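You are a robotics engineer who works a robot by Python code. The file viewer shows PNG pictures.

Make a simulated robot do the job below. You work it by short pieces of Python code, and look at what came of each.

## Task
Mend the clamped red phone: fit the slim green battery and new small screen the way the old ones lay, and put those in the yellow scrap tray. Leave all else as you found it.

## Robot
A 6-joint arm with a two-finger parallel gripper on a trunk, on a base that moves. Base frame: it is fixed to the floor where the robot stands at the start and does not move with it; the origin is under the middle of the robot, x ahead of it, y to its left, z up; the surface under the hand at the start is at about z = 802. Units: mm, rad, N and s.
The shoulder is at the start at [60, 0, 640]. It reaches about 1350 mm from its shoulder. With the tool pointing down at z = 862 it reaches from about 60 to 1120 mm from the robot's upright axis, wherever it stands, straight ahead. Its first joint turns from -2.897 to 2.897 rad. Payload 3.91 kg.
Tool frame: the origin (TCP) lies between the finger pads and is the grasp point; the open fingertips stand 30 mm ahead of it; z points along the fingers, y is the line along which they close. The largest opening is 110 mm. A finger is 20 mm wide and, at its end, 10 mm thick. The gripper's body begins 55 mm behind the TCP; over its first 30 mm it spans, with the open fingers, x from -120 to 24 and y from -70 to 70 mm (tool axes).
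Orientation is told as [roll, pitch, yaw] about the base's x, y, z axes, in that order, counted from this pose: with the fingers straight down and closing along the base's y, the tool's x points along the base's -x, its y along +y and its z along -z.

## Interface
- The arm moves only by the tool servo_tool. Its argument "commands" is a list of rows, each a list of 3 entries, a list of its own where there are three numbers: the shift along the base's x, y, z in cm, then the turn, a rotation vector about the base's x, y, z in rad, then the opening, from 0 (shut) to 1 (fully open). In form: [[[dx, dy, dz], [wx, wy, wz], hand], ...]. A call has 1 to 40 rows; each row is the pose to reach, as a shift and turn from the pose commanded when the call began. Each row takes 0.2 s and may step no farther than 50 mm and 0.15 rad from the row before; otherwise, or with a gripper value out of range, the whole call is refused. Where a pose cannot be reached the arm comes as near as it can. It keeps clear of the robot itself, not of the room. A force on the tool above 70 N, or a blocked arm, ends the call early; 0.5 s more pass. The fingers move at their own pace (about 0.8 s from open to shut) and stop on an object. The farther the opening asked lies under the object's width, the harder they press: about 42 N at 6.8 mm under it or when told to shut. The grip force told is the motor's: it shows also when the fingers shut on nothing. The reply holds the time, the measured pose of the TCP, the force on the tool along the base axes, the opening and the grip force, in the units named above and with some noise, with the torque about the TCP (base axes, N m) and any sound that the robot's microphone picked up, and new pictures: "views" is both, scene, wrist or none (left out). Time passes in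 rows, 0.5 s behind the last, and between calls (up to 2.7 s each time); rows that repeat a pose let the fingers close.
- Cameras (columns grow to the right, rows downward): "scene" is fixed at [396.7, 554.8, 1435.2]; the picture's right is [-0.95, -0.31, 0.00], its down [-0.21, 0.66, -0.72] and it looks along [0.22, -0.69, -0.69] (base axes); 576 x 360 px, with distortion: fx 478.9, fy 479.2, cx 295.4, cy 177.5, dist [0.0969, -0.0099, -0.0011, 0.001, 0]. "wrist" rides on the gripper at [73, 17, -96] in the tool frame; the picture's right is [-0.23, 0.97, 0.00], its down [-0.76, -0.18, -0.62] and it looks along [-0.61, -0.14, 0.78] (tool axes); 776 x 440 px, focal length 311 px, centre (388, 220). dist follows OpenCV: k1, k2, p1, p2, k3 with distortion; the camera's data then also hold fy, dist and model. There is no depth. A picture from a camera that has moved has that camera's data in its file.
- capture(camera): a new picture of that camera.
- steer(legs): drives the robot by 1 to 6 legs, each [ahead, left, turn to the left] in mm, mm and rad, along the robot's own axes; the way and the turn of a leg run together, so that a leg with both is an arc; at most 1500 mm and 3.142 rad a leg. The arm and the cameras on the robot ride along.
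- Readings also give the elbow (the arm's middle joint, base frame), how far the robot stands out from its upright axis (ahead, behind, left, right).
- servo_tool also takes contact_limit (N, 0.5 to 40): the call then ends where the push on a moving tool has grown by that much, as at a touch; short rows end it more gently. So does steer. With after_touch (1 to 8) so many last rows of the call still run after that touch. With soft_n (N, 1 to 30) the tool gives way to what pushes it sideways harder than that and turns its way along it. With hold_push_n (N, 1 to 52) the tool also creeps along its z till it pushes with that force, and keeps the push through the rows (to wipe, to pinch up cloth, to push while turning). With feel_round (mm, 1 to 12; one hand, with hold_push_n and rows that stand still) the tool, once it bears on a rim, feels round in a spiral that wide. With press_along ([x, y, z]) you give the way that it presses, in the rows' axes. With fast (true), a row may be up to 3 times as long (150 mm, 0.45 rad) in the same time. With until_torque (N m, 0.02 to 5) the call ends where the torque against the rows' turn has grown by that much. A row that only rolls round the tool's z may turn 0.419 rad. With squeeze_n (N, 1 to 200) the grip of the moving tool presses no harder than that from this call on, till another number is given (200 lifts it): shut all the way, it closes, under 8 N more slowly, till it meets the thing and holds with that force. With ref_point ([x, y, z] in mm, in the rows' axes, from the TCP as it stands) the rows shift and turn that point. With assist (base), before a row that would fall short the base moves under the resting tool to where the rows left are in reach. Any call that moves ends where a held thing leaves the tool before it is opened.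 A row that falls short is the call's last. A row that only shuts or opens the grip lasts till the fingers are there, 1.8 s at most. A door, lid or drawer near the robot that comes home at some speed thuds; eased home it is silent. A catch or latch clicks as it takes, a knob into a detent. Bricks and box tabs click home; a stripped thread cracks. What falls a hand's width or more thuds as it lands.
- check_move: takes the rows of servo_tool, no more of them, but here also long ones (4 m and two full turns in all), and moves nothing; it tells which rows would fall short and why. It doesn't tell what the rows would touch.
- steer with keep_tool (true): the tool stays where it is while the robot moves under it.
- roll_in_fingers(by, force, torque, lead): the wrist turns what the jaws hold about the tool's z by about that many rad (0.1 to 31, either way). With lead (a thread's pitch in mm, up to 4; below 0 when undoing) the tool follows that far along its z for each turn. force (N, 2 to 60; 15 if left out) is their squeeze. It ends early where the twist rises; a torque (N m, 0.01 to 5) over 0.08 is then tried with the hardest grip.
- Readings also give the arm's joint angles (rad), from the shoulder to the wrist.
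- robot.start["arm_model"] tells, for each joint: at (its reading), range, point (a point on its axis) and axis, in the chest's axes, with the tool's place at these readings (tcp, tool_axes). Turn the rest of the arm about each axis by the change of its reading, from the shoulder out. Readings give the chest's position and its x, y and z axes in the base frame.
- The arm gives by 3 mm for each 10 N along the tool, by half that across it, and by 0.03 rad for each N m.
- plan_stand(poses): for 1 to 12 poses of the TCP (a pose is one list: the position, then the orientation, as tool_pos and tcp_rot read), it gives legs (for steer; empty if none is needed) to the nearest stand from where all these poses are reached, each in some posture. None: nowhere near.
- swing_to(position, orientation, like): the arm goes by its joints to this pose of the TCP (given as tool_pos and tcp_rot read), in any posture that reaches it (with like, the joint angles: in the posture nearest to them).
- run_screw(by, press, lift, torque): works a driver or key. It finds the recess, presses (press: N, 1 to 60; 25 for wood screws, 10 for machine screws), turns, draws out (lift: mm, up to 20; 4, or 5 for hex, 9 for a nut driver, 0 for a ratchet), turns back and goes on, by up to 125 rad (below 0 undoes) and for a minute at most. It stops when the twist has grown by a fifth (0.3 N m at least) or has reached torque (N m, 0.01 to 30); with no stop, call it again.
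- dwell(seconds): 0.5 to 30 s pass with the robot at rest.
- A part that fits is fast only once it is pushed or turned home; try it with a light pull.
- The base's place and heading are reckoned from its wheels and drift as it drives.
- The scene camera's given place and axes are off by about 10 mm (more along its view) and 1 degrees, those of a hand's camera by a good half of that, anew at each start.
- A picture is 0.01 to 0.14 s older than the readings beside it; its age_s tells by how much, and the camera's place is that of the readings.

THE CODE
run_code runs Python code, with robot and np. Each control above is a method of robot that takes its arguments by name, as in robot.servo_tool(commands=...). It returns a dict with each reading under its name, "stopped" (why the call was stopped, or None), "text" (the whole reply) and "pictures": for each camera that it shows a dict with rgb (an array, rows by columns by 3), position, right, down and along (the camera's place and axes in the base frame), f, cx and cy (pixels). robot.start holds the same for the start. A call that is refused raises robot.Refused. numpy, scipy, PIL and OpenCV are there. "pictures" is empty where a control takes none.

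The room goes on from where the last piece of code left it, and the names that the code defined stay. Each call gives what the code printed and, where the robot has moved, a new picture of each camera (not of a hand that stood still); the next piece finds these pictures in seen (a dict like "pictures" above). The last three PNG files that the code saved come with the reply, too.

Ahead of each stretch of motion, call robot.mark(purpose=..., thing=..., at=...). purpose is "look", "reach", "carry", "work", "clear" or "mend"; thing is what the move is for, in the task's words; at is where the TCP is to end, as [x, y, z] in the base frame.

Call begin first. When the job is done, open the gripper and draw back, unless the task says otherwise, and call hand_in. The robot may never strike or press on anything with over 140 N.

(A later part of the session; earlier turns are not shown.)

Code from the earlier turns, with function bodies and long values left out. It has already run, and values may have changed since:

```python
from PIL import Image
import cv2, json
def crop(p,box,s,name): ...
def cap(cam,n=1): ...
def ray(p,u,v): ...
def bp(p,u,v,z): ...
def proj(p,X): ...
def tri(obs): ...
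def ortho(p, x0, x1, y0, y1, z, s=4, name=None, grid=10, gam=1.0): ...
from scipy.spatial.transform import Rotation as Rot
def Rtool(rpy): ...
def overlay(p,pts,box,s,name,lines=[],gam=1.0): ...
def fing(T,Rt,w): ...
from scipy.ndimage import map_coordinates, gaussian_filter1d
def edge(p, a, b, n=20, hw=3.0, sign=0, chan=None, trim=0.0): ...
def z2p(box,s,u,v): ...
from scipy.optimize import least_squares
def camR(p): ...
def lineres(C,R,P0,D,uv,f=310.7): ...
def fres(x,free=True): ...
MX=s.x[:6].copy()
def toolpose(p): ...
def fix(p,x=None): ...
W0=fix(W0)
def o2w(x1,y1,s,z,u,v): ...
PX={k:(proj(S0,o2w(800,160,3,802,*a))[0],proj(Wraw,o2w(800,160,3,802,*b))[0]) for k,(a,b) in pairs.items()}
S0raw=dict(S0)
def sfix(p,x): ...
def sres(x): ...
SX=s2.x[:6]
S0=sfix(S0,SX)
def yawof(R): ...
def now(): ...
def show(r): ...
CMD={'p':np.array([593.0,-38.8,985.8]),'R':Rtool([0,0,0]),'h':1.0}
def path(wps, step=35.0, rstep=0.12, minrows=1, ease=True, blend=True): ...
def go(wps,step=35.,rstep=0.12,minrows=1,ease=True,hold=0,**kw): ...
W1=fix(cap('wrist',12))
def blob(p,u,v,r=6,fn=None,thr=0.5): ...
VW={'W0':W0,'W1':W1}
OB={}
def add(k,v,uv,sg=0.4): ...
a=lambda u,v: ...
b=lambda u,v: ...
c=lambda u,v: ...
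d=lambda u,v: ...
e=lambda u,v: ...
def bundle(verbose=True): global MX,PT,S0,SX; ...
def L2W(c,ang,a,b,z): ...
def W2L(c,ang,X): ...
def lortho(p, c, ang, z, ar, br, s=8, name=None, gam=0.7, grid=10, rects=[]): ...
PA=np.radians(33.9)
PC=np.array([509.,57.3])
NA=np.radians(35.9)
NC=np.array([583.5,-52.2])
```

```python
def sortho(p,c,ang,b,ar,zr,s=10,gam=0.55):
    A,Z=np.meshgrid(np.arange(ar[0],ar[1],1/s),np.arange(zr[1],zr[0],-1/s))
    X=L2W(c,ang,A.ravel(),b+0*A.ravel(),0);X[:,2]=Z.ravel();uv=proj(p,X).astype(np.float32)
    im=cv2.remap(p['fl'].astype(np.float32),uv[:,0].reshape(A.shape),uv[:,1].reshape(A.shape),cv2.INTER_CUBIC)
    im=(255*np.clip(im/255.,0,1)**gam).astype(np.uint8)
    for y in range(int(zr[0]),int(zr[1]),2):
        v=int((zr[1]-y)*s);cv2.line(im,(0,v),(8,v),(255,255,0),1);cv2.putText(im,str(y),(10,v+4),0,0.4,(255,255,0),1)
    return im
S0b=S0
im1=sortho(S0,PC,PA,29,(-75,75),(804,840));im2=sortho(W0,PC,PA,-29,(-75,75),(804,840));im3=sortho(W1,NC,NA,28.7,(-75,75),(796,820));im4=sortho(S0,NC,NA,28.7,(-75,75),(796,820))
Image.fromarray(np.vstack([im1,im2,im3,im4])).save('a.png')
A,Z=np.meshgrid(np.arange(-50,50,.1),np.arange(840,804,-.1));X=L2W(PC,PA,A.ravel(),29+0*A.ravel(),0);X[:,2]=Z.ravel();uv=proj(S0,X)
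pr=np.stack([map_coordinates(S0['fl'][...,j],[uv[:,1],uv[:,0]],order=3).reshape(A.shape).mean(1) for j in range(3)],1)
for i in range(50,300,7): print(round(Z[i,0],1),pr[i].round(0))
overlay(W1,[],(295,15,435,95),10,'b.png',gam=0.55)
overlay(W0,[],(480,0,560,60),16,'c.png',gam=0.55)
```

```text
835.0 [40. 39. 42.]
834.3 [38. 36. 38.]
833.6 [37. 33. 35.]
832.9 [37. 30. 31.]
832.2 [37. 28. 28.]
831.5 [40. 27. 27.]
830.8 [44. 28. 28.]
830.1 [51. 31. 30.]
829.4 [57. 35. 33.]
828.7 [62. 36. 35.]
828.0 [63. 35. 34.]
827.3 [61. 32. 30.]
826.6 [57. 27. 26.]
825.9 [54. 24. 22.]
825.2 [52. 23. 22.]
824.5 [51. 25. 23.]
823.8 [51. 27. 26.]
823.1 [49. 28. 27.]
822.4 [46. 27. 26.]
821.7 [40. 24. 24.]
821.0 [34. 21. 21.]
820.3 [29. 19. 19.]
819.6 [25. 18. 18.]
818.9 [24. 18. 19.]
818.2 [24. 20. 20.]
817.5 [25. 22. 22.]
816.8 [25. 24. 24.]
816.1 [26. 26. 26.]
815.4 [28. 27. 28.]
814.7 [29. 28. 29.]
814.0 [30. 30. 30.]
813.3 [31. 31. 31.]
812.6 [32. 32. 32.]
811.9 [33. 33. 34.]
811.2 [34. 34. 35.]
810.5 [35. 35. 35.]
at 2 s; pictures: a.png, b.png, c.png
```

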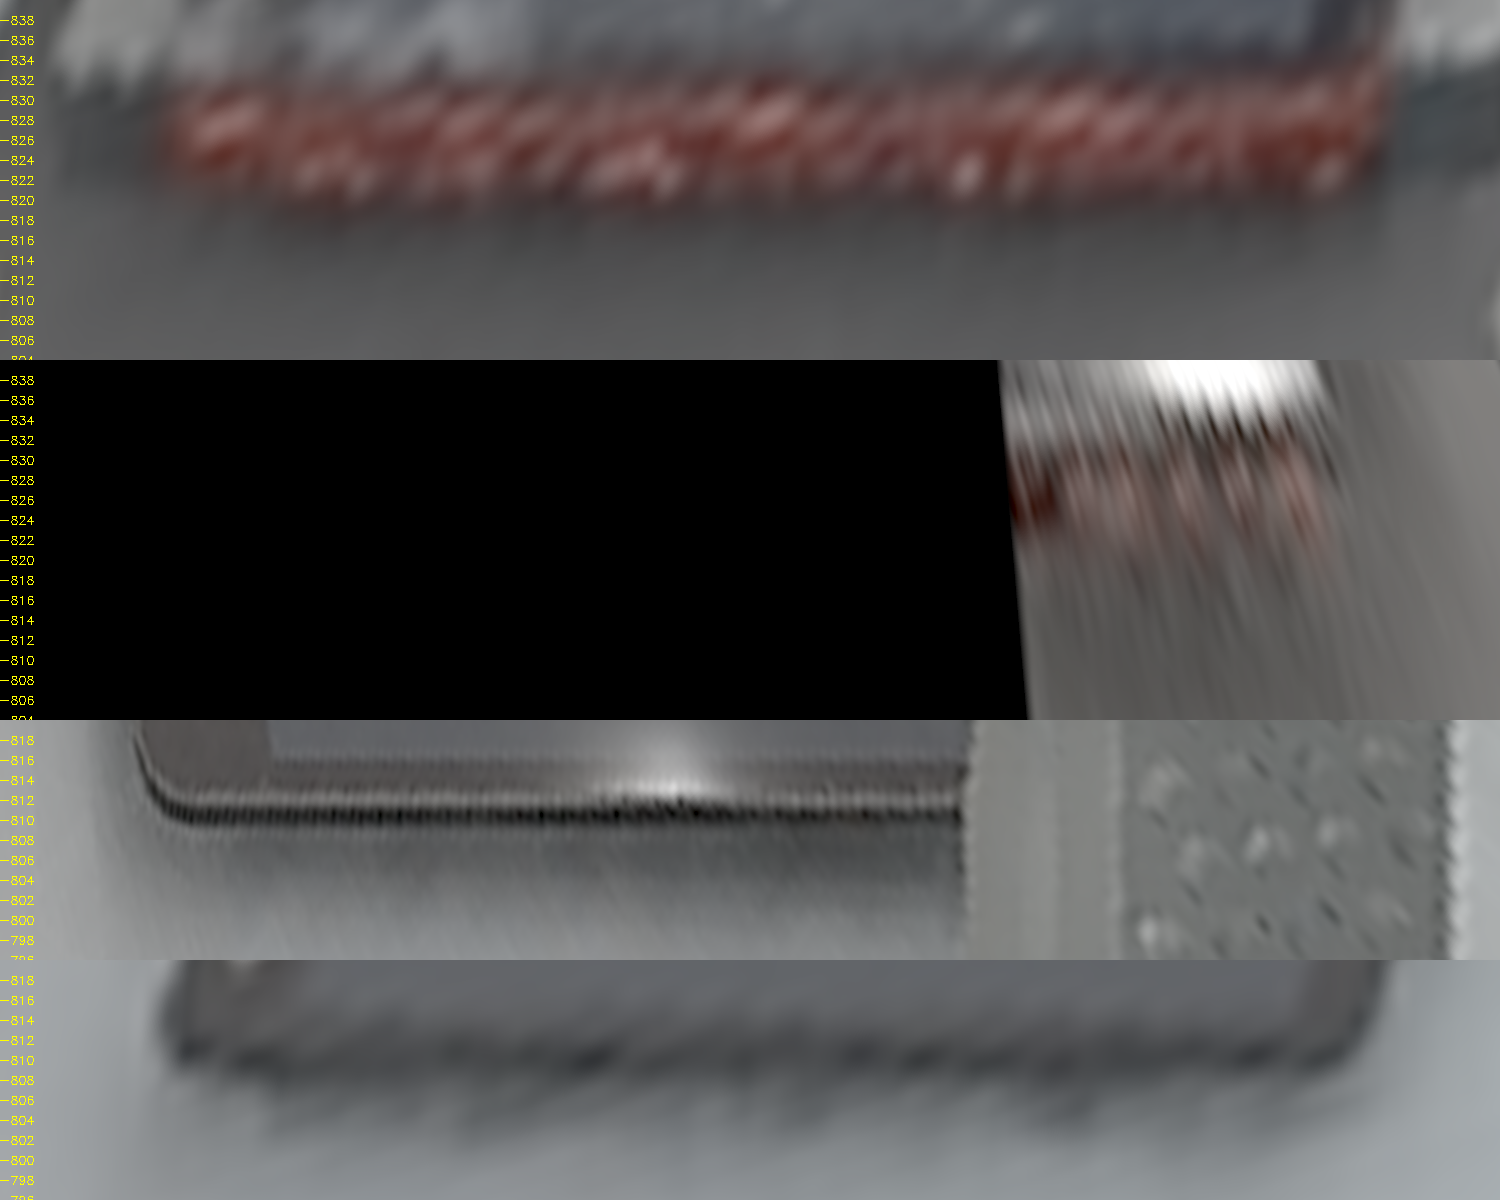

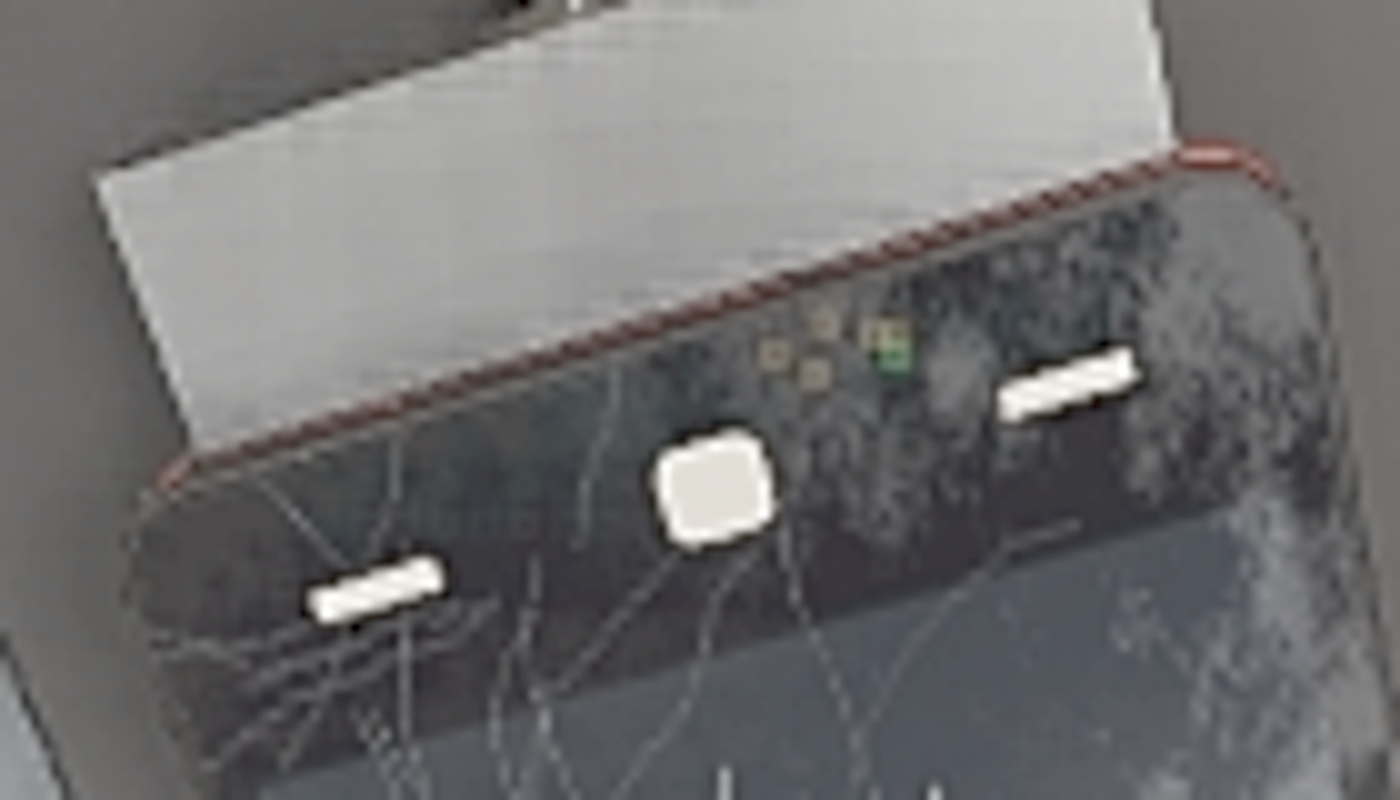

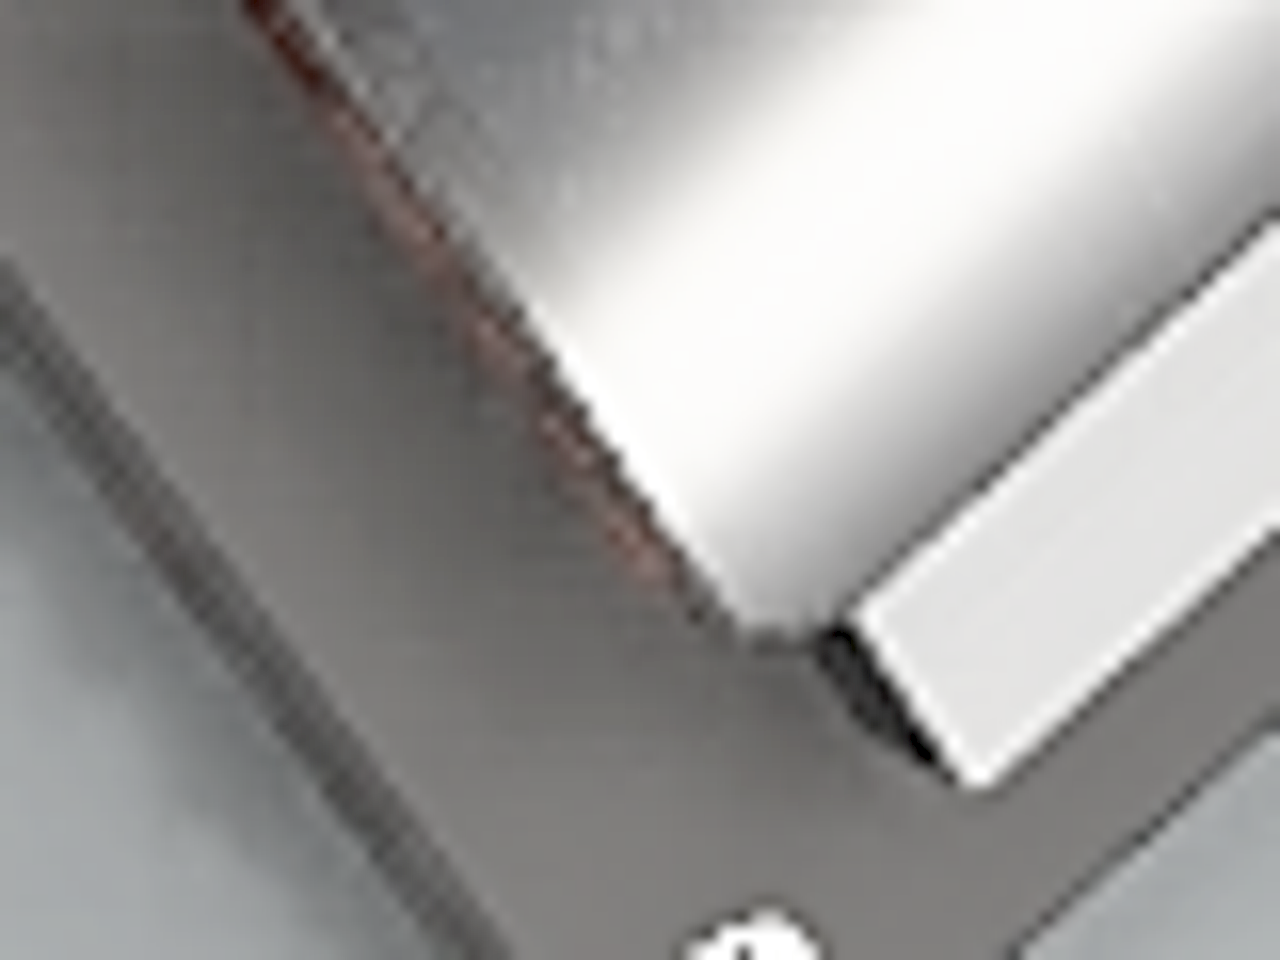

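```python
robot.mark(purpose='reach',thing='suction cup',at=[653,43.3,846])
r=go([([630,45,893],[0,0,PA],0.5),([653.5,44,875],None,0.42)])
W2=fix(cap('wrist',12))
crop(W2,(200,60,560,320),4,'a.png')
```

```text
{'stopped': None, 'time': 4.3, 'tool_pos': [651.7, 43.3, 875.7], 'tcp_rot': [0.002, -0.004, 0.588], 'ft_force': [-0.3, 1.0, -0.4], 'torque': [-0.01, 0.01, -0.01], 'width': 45.9, 'grasp_force': 0.1}
    ["joints allow a turn about the tool's z of: [3.491, -2.443]"]
  cam-derived [650.23  42.68 875.8 ] [-0.0003 -0.0054  0.5875] cmd [653.5  44.  875. ]
at 4 s; pictures: scene, wrist, a.png
```

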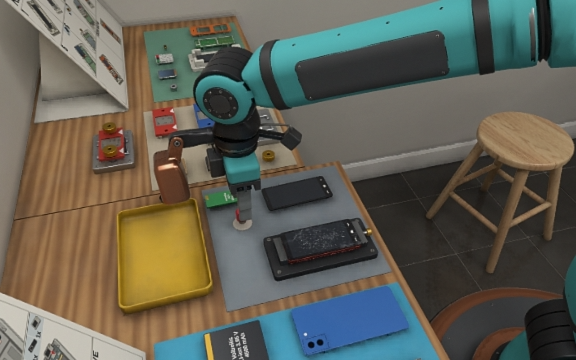

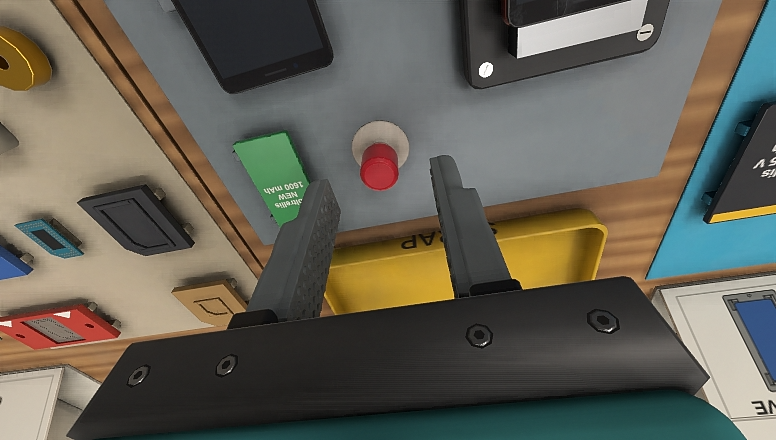

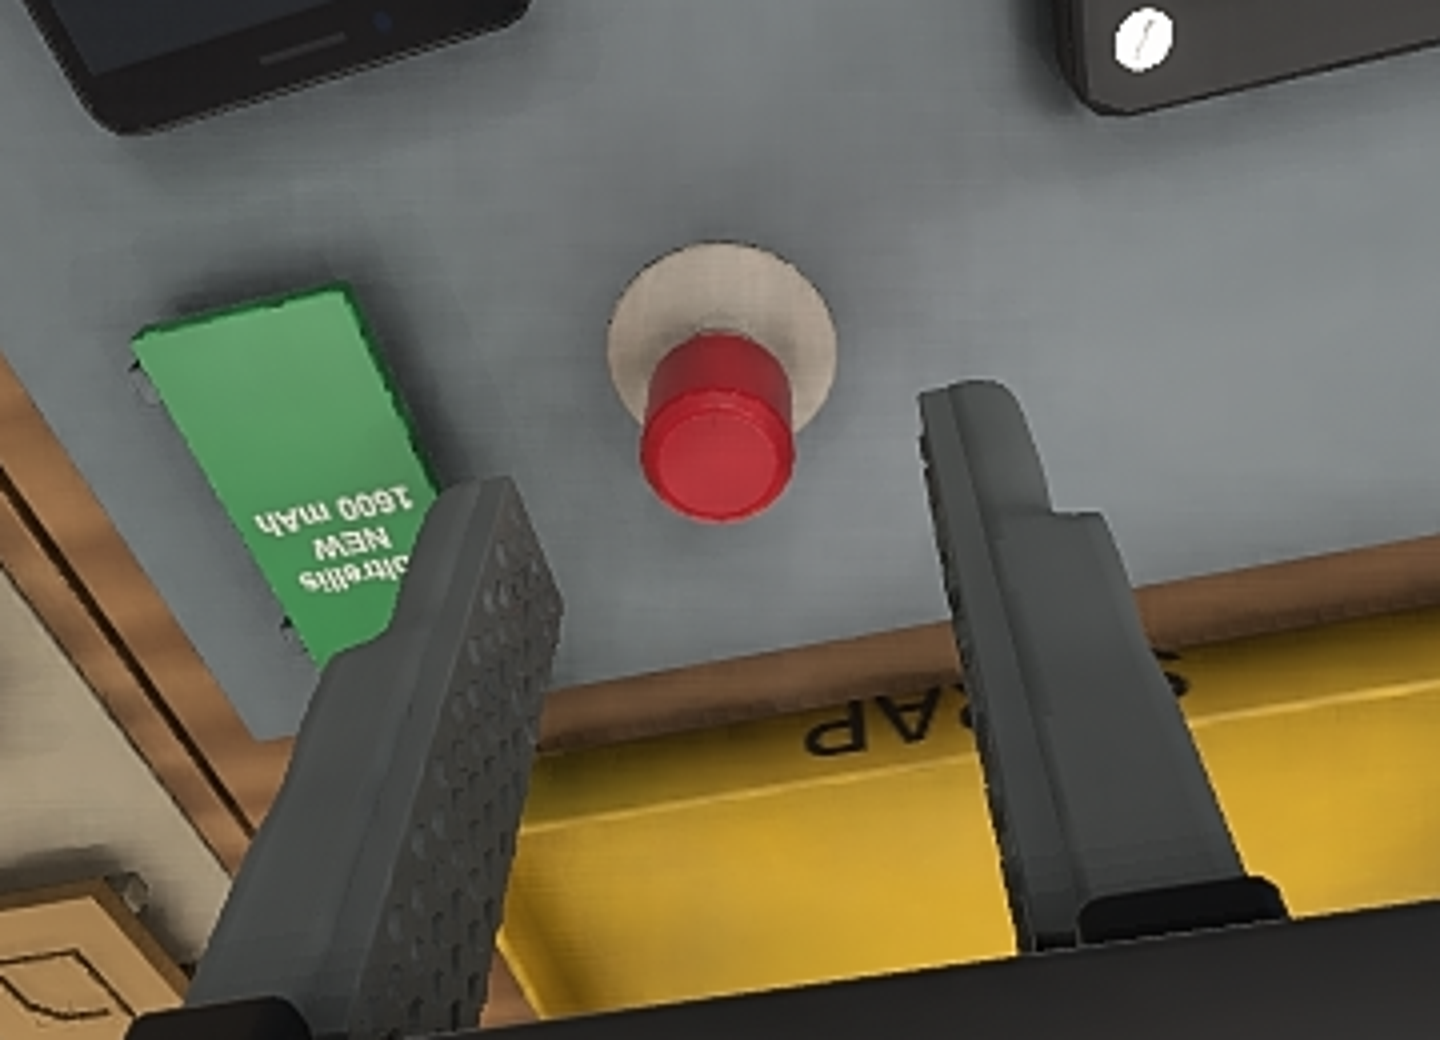

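```python
T,R=now();print(T,yawof(R),toolpose(W2))
VW['W2']=W2
g=lambda u,v:z2p((200,60),4,u,v)
def ell(p,c,r,angs,hw=3,**kw):
    pts=[]
    for t in np.radians(angs):
        d=np.array([np.cos(t)*r[0],np.sin(t)*r[1]]);q=np.array(c)+d;tn=np.array([-np.sin(t)*r[0],np.cos(t)*r[1]]);tn/=np.linalg.norm(tn)
        pts.append(edge(p,q-tn*.01,q+tn*.01,1,hw,**kw)[0,:2])
    return np.array(pts)
def circ(p,pts,z):
    X=np.array([bp(p,u,v,z) for u,v in pts])[:,:2]
    s=least_squares(lambda x:np.linalg.norm(X-x[:2],axis=1)-x[2],np.r_[X.mean(0),10],loss='soft_l1',f_scale=.2);return s.x,np.abs(s.fun).mean()
add('screw','W2',blob(W2,*g(1144,39),10),.3);add('screwFL','W2',blob(W2,645,32,11),.3)
add('knob','W2',g(718,464),.5);add('matFR','W2',g(258,741),.6);add('bat2','W2',g(131,342),.6)
cp=ell(W2,g(722,349),(28.5,27),np.r_[-210:35:8],2,chan=[1,0,-1]);print(circ(W2,cp,803.5))
for k in('screw','screwFL','knob','matFR','bat2','jaw','jawL'):print(k,proj(W2,PT[k]),OB[k].get('W2'))
crop(W2,(440,0,680,100),6,'a.png')
```

```text
[650.2316741   42.68148484 875.8040206 ] [-0.00028016 -0.00544974  0.5875214 ] (array([650.2316741 ,  42.68148484, 875.8040206 ]), array([[-0.83230476, -0.55429846,  0.00469118],
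       [-0.55429152,  0.83231793,  0.00278759],
       [-0.00544971, -0.00028015, -0.99998511]]))
(array([652.95658721,  41.72465139,  16.71550628]), 0.04804991586110846)
screw [[488.72947917  71.51728467]] (array([485.47115678,  69.41584361]), 0.3)
screwFL [[648.41069688  34.65884464]] (array([642.71071799,  30.01660164]), 0.3)
knob [[381.18448538 176.26841958]] (array([379.125, 175.625]), 0.5)
matFR [[265.01640168 245.67909483]] (array([264.125, 244.875]), 0.6)
bat2 [[233.3828854  146.84074174]] (array([232.375, 145.125]), 0.6)
jaw [[520.70746518  60.43490086]] None
jawL [[645.14891645  31.85970539]] None
at 4 s; pictures: a.png
```

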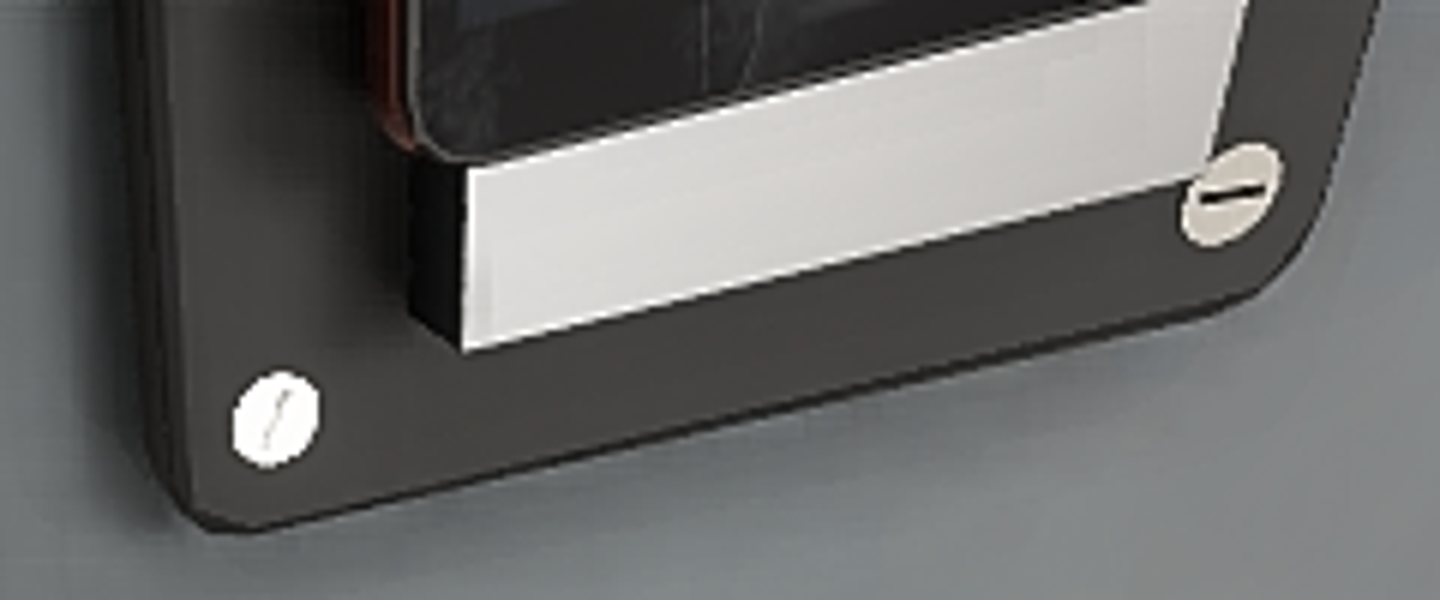

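```python
h=lambda u,v:z2p((440,0),6,u,v)
add('screwFL','W2',h(1232,194),.3);add('screw','W2',h(276,419),.3);add('jaw','W2',h(464,353),.4)
add('cup','W2',proj(W2,[652.96,41.72,803.5])[0],.3)
DV={}
def fix2(p,x,dv):
    q=fix(p,x);T,R=toolpose(q);dR=Rot.from_rotvec(dv[3:]).as_matrix()
    q['position']=T+dv[:3]+dR@(q['position']-T)
    for k in('right','down','along'): q[k]=dR@q[k]
    q['T']=T+dv[:3];q['R']=dR@R;return q
def bundle(verbose=True,sp=0.8,sr=0.002):
    global MX,SX,PT,S0
    keys=[k for k in OB if len(OB[k])>1];vs=list(VW);n0=15+6*len(vs)
    def res(x):
        cams={v:fix2(VW[v],x[:6],x[15+6*i:21+6*i]) for i,v in enumerate(vs)};cams['S']=sfix(S0raw,x[9:15])
        out=[fres(x[:9])*0.5,x[9:12]/10,x[12:15]/0.017,(x[15:n0].reshape(-1,6)/np.array([sp]*3+[sr]*3)).ravel()]
        XX=x[n0:].reshape(-1,3)
        for v,(idx,uv,sg) in grp.items(): out.append(((proj(cams[v],XX[idx])-uv)/sg[:,None]).ravel())
        return np.concatenate(out)
    grp={}
    for v in vs+['S']:
        idx=[i for i,k in enumerate(keys) if v in OB[k]]
        if idx: grp[v]=(idx,np.array([OB[keys[i]][v][0] for i in idx]),np.array([OB[keys[i]][v][1] for i in idx]))
    cams=dict(VW);cams['S']=S0
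    x0=np.r_[MX,-.3,0,0,SX,np.concatenate([DV.get(v,np.zeros(6)) for v in vs]),np.concatenate([tri([(cams[v],*uv) for v,(uv,sg) in OB[k].items()])[0] for k in keys])]
    s=least_squares(res,x0,loss='soft_l1',f_scale=2,x_scale='jac',max_nfev=40);x=s.x;MX=x[:6].copy();SX=x[9:15].copy();S0=sfix(S0raw,SX)
    for i,v in enumerate(vs):
        DV[v]=x[15+6*i:21+6*i];VW[v]=fix2(VW[v],MX,DV[v]);globals()[v]=VW[v];print(v,DV[v].round(4),VW[v]['T'].round(2),yawof(VW[v]['R']).round(4))
    cams=dict(VW);cams['S']=S0
    PT={k:x[n0+3*i:n0+3+3*i] for i,k in enumerate(keys)}
    print('MX',x[:9].round(4),'SX',SX.round(4),s.cost)
    if verbose:
        for k in keys: print(k,PT[k].round(1),{v:[float(t) for t in (proj(cams[v],PT[k])[0]-uv).round(1)] for v,(uv,sg) in OB[k].items()})
bundle()
print(circ(W2,cp,803.5), W2['R'].T@(PT['knob']-W2['T']),W2['R'].T@(PT['cup']-W2['T']))
def ring(c,r,z,n=40): t=np.linspace(0,2*np.pi,n);return np.stack([c[0]+r*np.cos(t),c[1]+r*np.sin(t),z+0*t],1)
cc=PT['cup']
overlay(W1,[],(295,250,365,325),12,'a.png',[ring(cc,16.7,803.5),ring(cc,10,832),ring(cc,10,816),ring(cc,6,809)])
overlay(W2,[],(340,110,420,200),11,'b.png',[ring(cc,16.7,803.5),ring(cc,10,832),ring(cc,10,816),ring(cc,6,809)])
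```

```text
W0 [-0.155  -0.2766  0.0298 -0.0006  0.0004  0.0008] [592.32 -39.05 985.36] [ 0.0004 -0.0016 -0.0002]
W1 [-0.0544 -0.2767 -0.4553  0.0002 -0.0004  0.0004] [503.79  48.51 896.02] [-0.0021 -0.0037  0.548 ]
W2 [ 0.1654  0.5878  0.4425  0.0005  0.0003 -0.0012] [650.4   43.27 876.25] [ 0.0002 -0.0055  0.5863]
MX [ 2.4742  3.1768  2.3449  0.0014 -0.0023 -0.0044 -0.3351 -0.054   0.0484] SX [ 7.3381 -1.0037 -2.8926 -0.0166  0.007  -0.0088] 12.459375351470097
home [539.8 -84.3 810.9] {'W1': [0.0, 0.0], 'W0': [-0.0, -0.0], 'S': [0.0, -0.0]}
k1 [529.9 -70.6 810.9] {'W1': [-0.0, -0.0], 'W0': [0.0, -0.0], 'S': [-0.2, 0.0]}
k2 [549.6 -97.9 810.9] {'W1': [-0.0, -0.0], 'W0': [0.0, 0.0], 'S': [0.2, 0.1]}
matNR [ 537.3 -158.   801.5] {'W1': [0.1, 0.0], 'W0': [-0.1, 0.1], 'S': [0.9, -0.3]}
beige [ 610.1 -139.   800.3] {'W1': [-0.1, 0.1], 'W0': [-0.0, -0.1], 'S': [-0.5, 0.4]}
nut [ 669.  -134.8  815.2] {'W1': [0.1, 0.0], 'W0': [-0.1, 0.0], 'S': [0.1, -0.2]}
screw [593.7  72.9 814.6] {'W1': [-0.0, -0.0], 'W0': [0.0, -0.1], 'S': [0.1, 0.0], 'W2': [0.0, 0.1]}
knob [653.8  42.7 832.6] {'W1': [-0.3, -0.0], 'W0': [1.0, 0.3], 'S': [-0.2, 0.3], 'W2': [-0.2, -0.3]}
cup [653.6  42.6 802.7] {'W1': [-0.1, 0.2], 'W0': [-0.5, 0.3], 'S': [-0.1, 0.1], 'W2': [0.1, -0.0]}
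jaw [584.   78.3 827. ] {'W1': [0.2, 0.1], 'W0': [-0.2, 0.1], 'S': [0.3, 0.2], 'W2': [0.1, 0.0]}
blk2 [ 746.1 -120.   815.1] {'W1': [-0.1, -0.0], 'W0': [0.1, 0.0]}
matFR [757.8 -11.5 801.6] {'S': [-0.3, -0.3], 'W0': [0.2, -0.2], 'W2': [-0.1, -0.1]}
gold [734.3  13.3 813.1] {'S': [-0.1, -0.1], 'W0': [0.0, -0.1]}
bat1 [724.7  34.5 811.8] {'S': [-0.1, -0.1], 'W0': [0.0, -0.1]}
bat2 [676.9 -35.2 811. ] {'S': [-0.2, 0.1], 'W0': [0.1, -0.6], 'W2': [-0.2, 0.2]}
blk [ 751.1 -122.6  811.2] {'S': [0.1, 0.1], 'W0': [-0.0, 0.1]}
tab [ 533.7 -177.9  798.2] {'S': [0.7, -0.0], 'W0': [0.1, 0.2]}
ohome [464.3  27.2 830.6] {'W1': [0.0, -0.0], 'S': [-0.0, -0.0]}
ok1 [454.9  41.2 830.4] {'W1': [0.0, -0.0], 'S': [-0.4, -0.1]}
ok2 [473.8  13.1 830. ] {'W1': [-0.0, 0.0], 'S': [0.0, 0.0]}
screwFL [556.5 129.1 814.4] {'W1': [-0.0, -0.1], 'S': [0.0, -0.0], 'W2': [0.0, 0.0]}
jawL [557.8 118.2 826.6] {'W1': [-0.1, 0.1], 'S': [0.2, 0.2]}
(array([653.30494718,  42.43507076,  16.72321786]), 0.04866371264235399) [-2.29016817 -2.41042375 43.68663182] [-1.92060721 -2.37270387 73.53389694]
at 4 s; pictures: a.png, b.png
```

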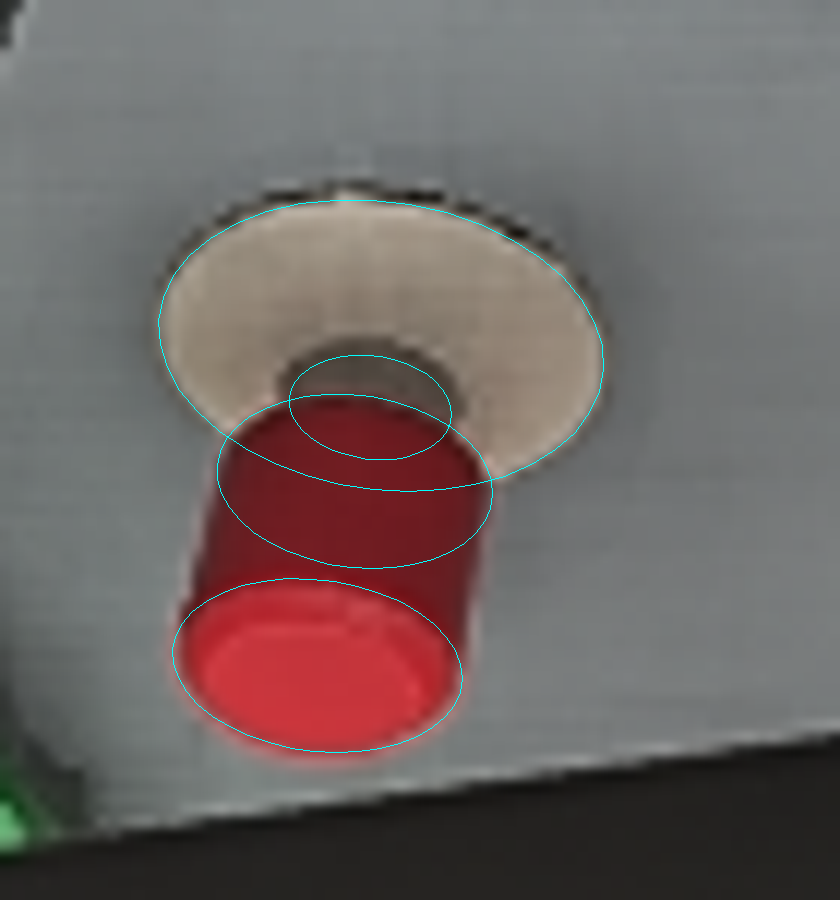

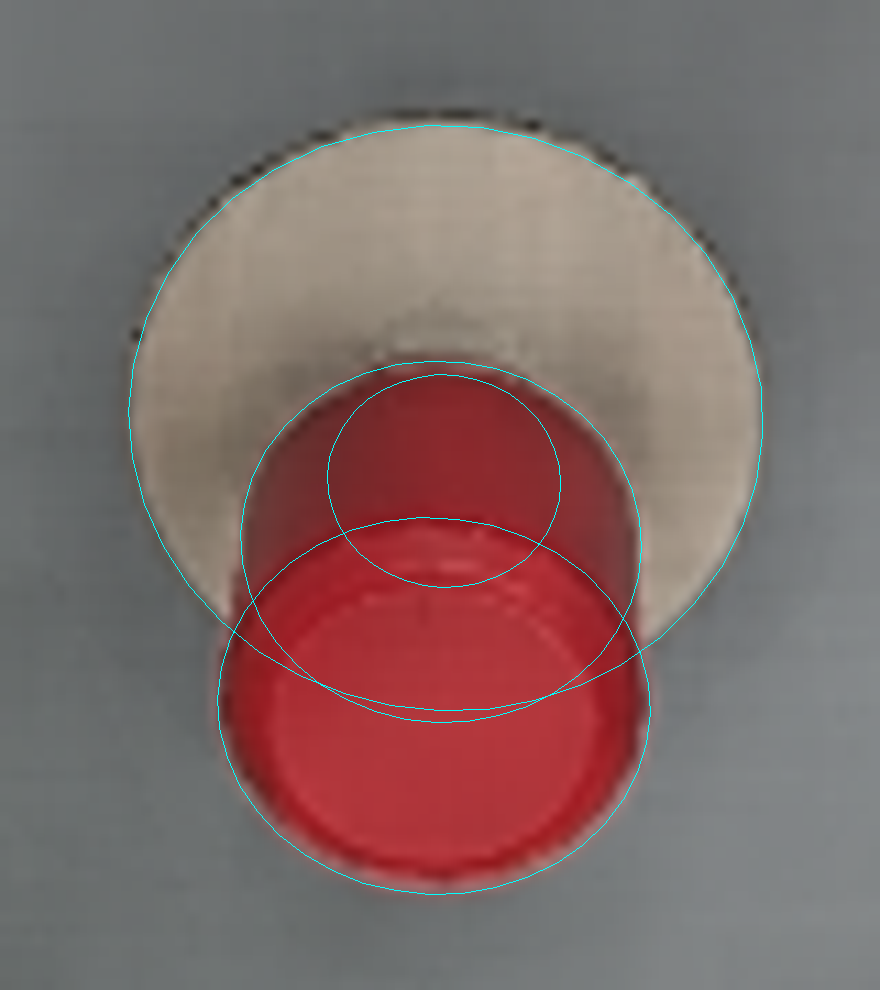

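```python
r=go([([655.8,43.5,842.5],[0,0.003,PA+0.002],0.28)],step=14)
def grip(hh,n=1,**kw):
    r=robot.servo_tool(commands=[[[0,0,0],[0,0,0],hh]]*n,**kw);CMD['h']=hh;show(r);return r
r=grip(0.0)
W3=fix(cap('wrist',8));print(toolpose(W3)[0])
crop(W3,(280,80,500,280),6,'a.png')
```

```text
{'stopped': None, 'time': 5.6, 'tool_pos': [653.9, 43.5, 842.7], 'tcp_rot': [0.003, -0.002, 0.597], 'ft_force': [-0.4, 0.2, -0.8], 'torque': [-0.02, -0.02, -0.01], 'width': 30.9, 'grasp_force': 0.0}
    ["joints allow a turn about the tool's z of: [3.491, -2.443]"]
  cam-derived [655.    43.21 842.39] [ 0.0019 -0.003   0.5957] cmd [655.8  43.5 842.5]
{'stopped': None, 'time': 6.5, 'tool_pos': [653.4, 43.4, 844.3], 'tcp_rot': [0.003, -0.002, 0.597], 'ft_force': [0.5, 0.9, -0.2], 'torque': [0.01, 0.03, 0.01], 'width': 18.3, 'grasp_force': 41.6}
    ['mean force: [0.18, 0.19, 0.31]', "joints allow a turn about the tool's z of: [3.491, -2.443]"]
[654.2583351   43.4864305  843.68100192]
at 7 s; pictures: scene, wrist, a.png
```

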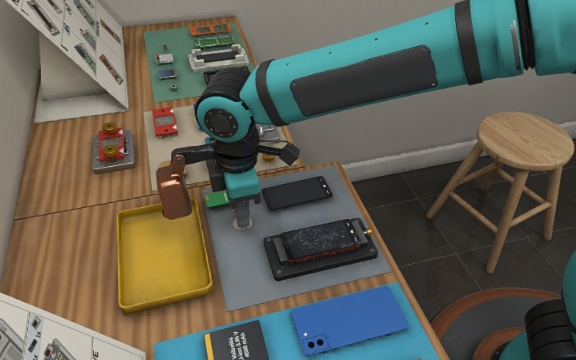

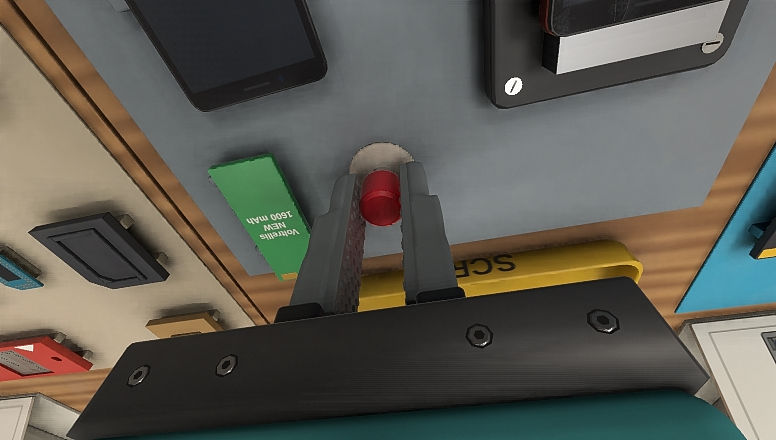

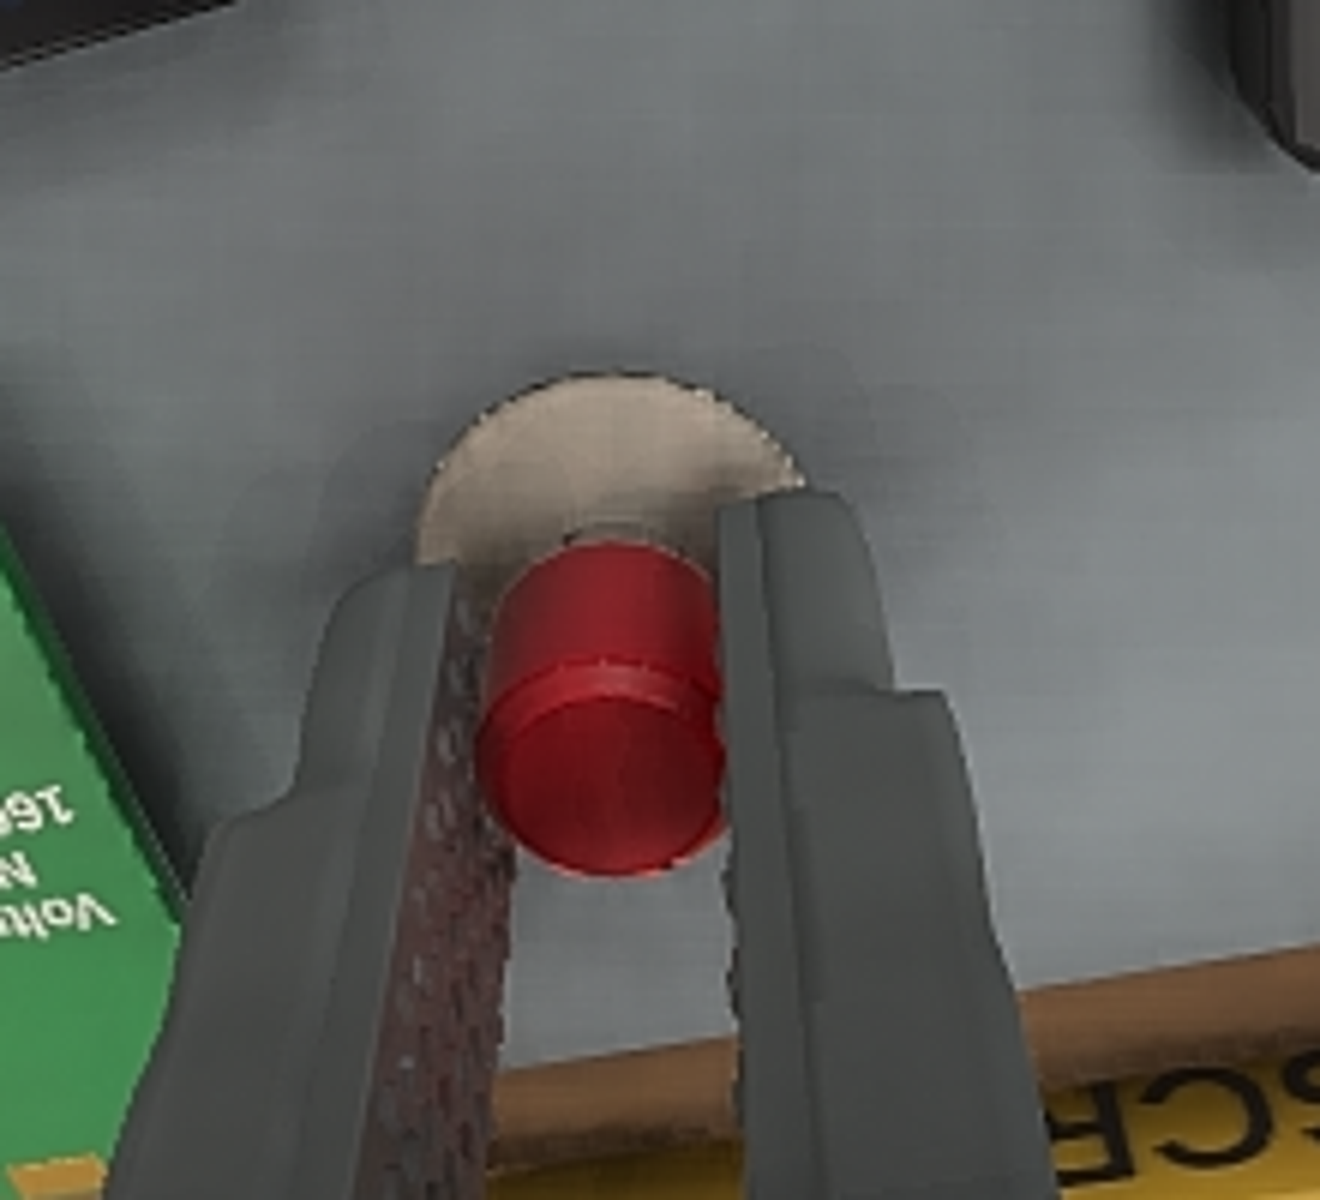

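```python
robot.mark(purpose='carry',thing='suction cup onto the old screen',at=[509.6,57.7,872])
r=go([([652,44,872],None,None),([635,46,890],None,None),([530,56,892],None,None),([510,58,880],[0,0.003,PA+0.002],None)],step=30)
W4=fix(cap('wrist',8));print(toolpose(W4)[0])
crop(W4,(230,0,560,300),4,'a.png')
```

```text
{'stopped': None, 'time': 8.7, 'tool_pos': [509.7, 56.9, 879.7], 'tcp_rot': [0.004, -0.002, 0.597], 'ft_force': [0.0, 0.0, -0.2], 'torque': [-0.02, -0.01, 0.01], 'width': 18.3, 'grasp_force': 42.3}
    ["joints allow a turn about the tool's z of: [3.491, -2.443]"]
  cam-derived [509.75  58.87 879.72] [0.004  0.0015 0.595 ] cmd [510.  58. 880.]
[509.74975953  58.87416988 879.72359789]
at 9 s; pictures: scene, wrist, a.png
```

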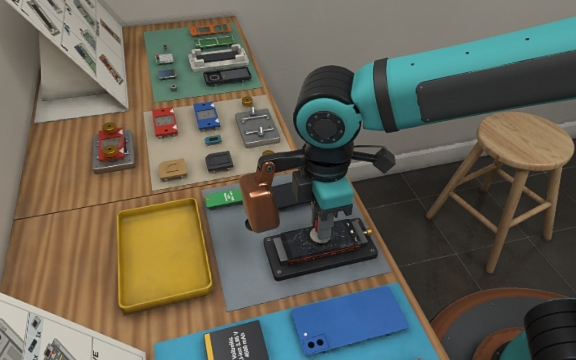

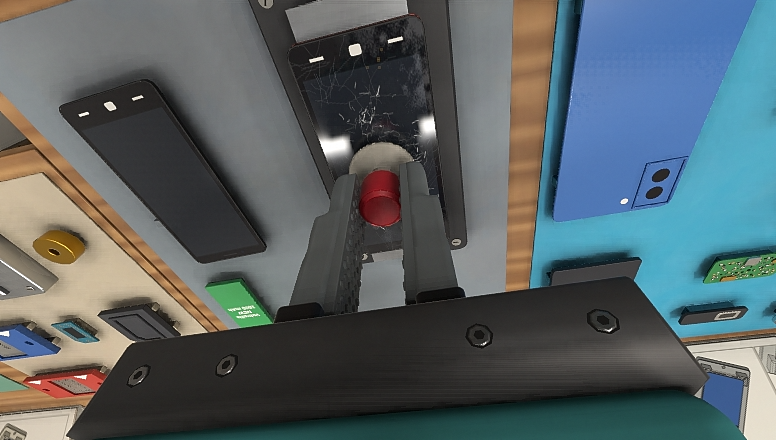

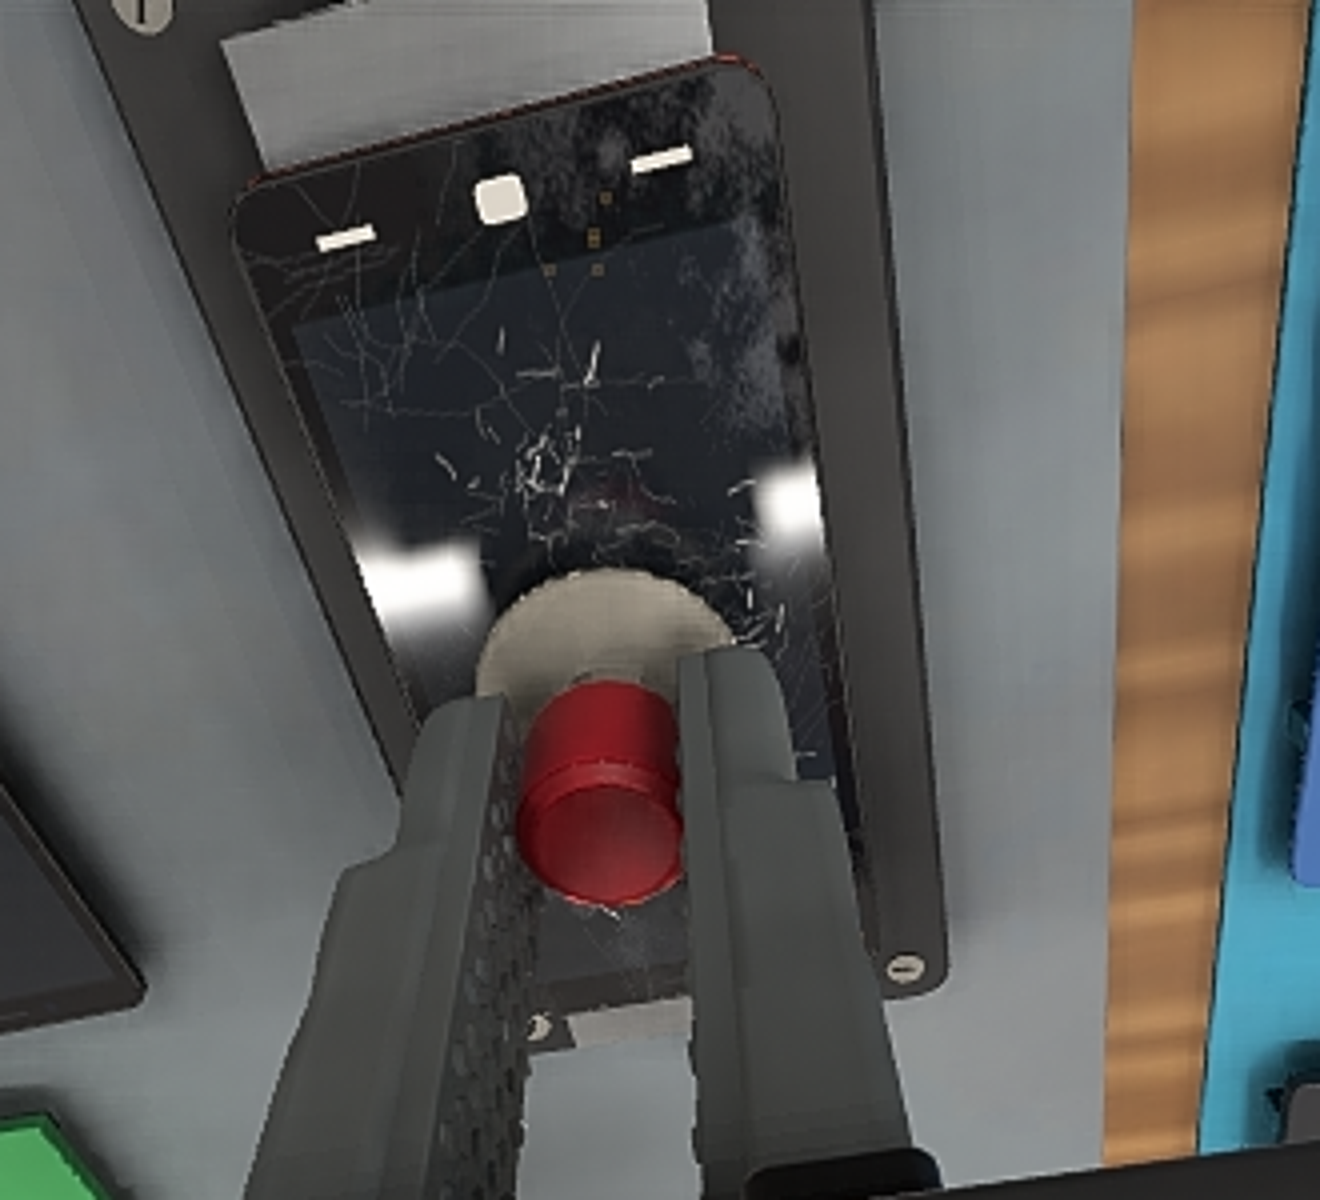

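```python
robot.mark(purpose='work',thing='press the suction cup onto the old screen',at=[509.6,57.7,870])
r=go([([510,58,864],None,None)],step=2,ease=False,contact_limit=15)
W5=fix(cap('wrist',8));print(toolpose(W5)[0])
crop(W5,(230,0,560,300),4,'a.png')
```

```text
{'stopped': "stopped in row 8: the force on the tool changed by as much as was asked; the commanded pose now lies on the row's line, as far along as the tool got", 'time': 11.0, 'tool_pos': [508.7, 56.6, 872.5], 'tcp_rot': [0.004, -0.002, 0.597], 'ft_force': [0.4, 0.8, 0.8], 'torque': [0.03, 0.02, 0.01], 'width': 18.3, 'grasp_force': 41.7}
    ["joints allow a turn about the tool's z of: [3.491, -2.443]", "stopped in row 8: the force on the tool changed by as much as was asked; the commanded pose now lies on the row's line, as far along as the tool got"]
  cam-derived [508.69  57.71 873.87] [ 0.0048 -0.0034  0.5951] cmd [508.69  57.71 873.87]
[508.69039758  57.70692685 873.86574408]
at 11 s; pictures: scene, wrist, a.png
```

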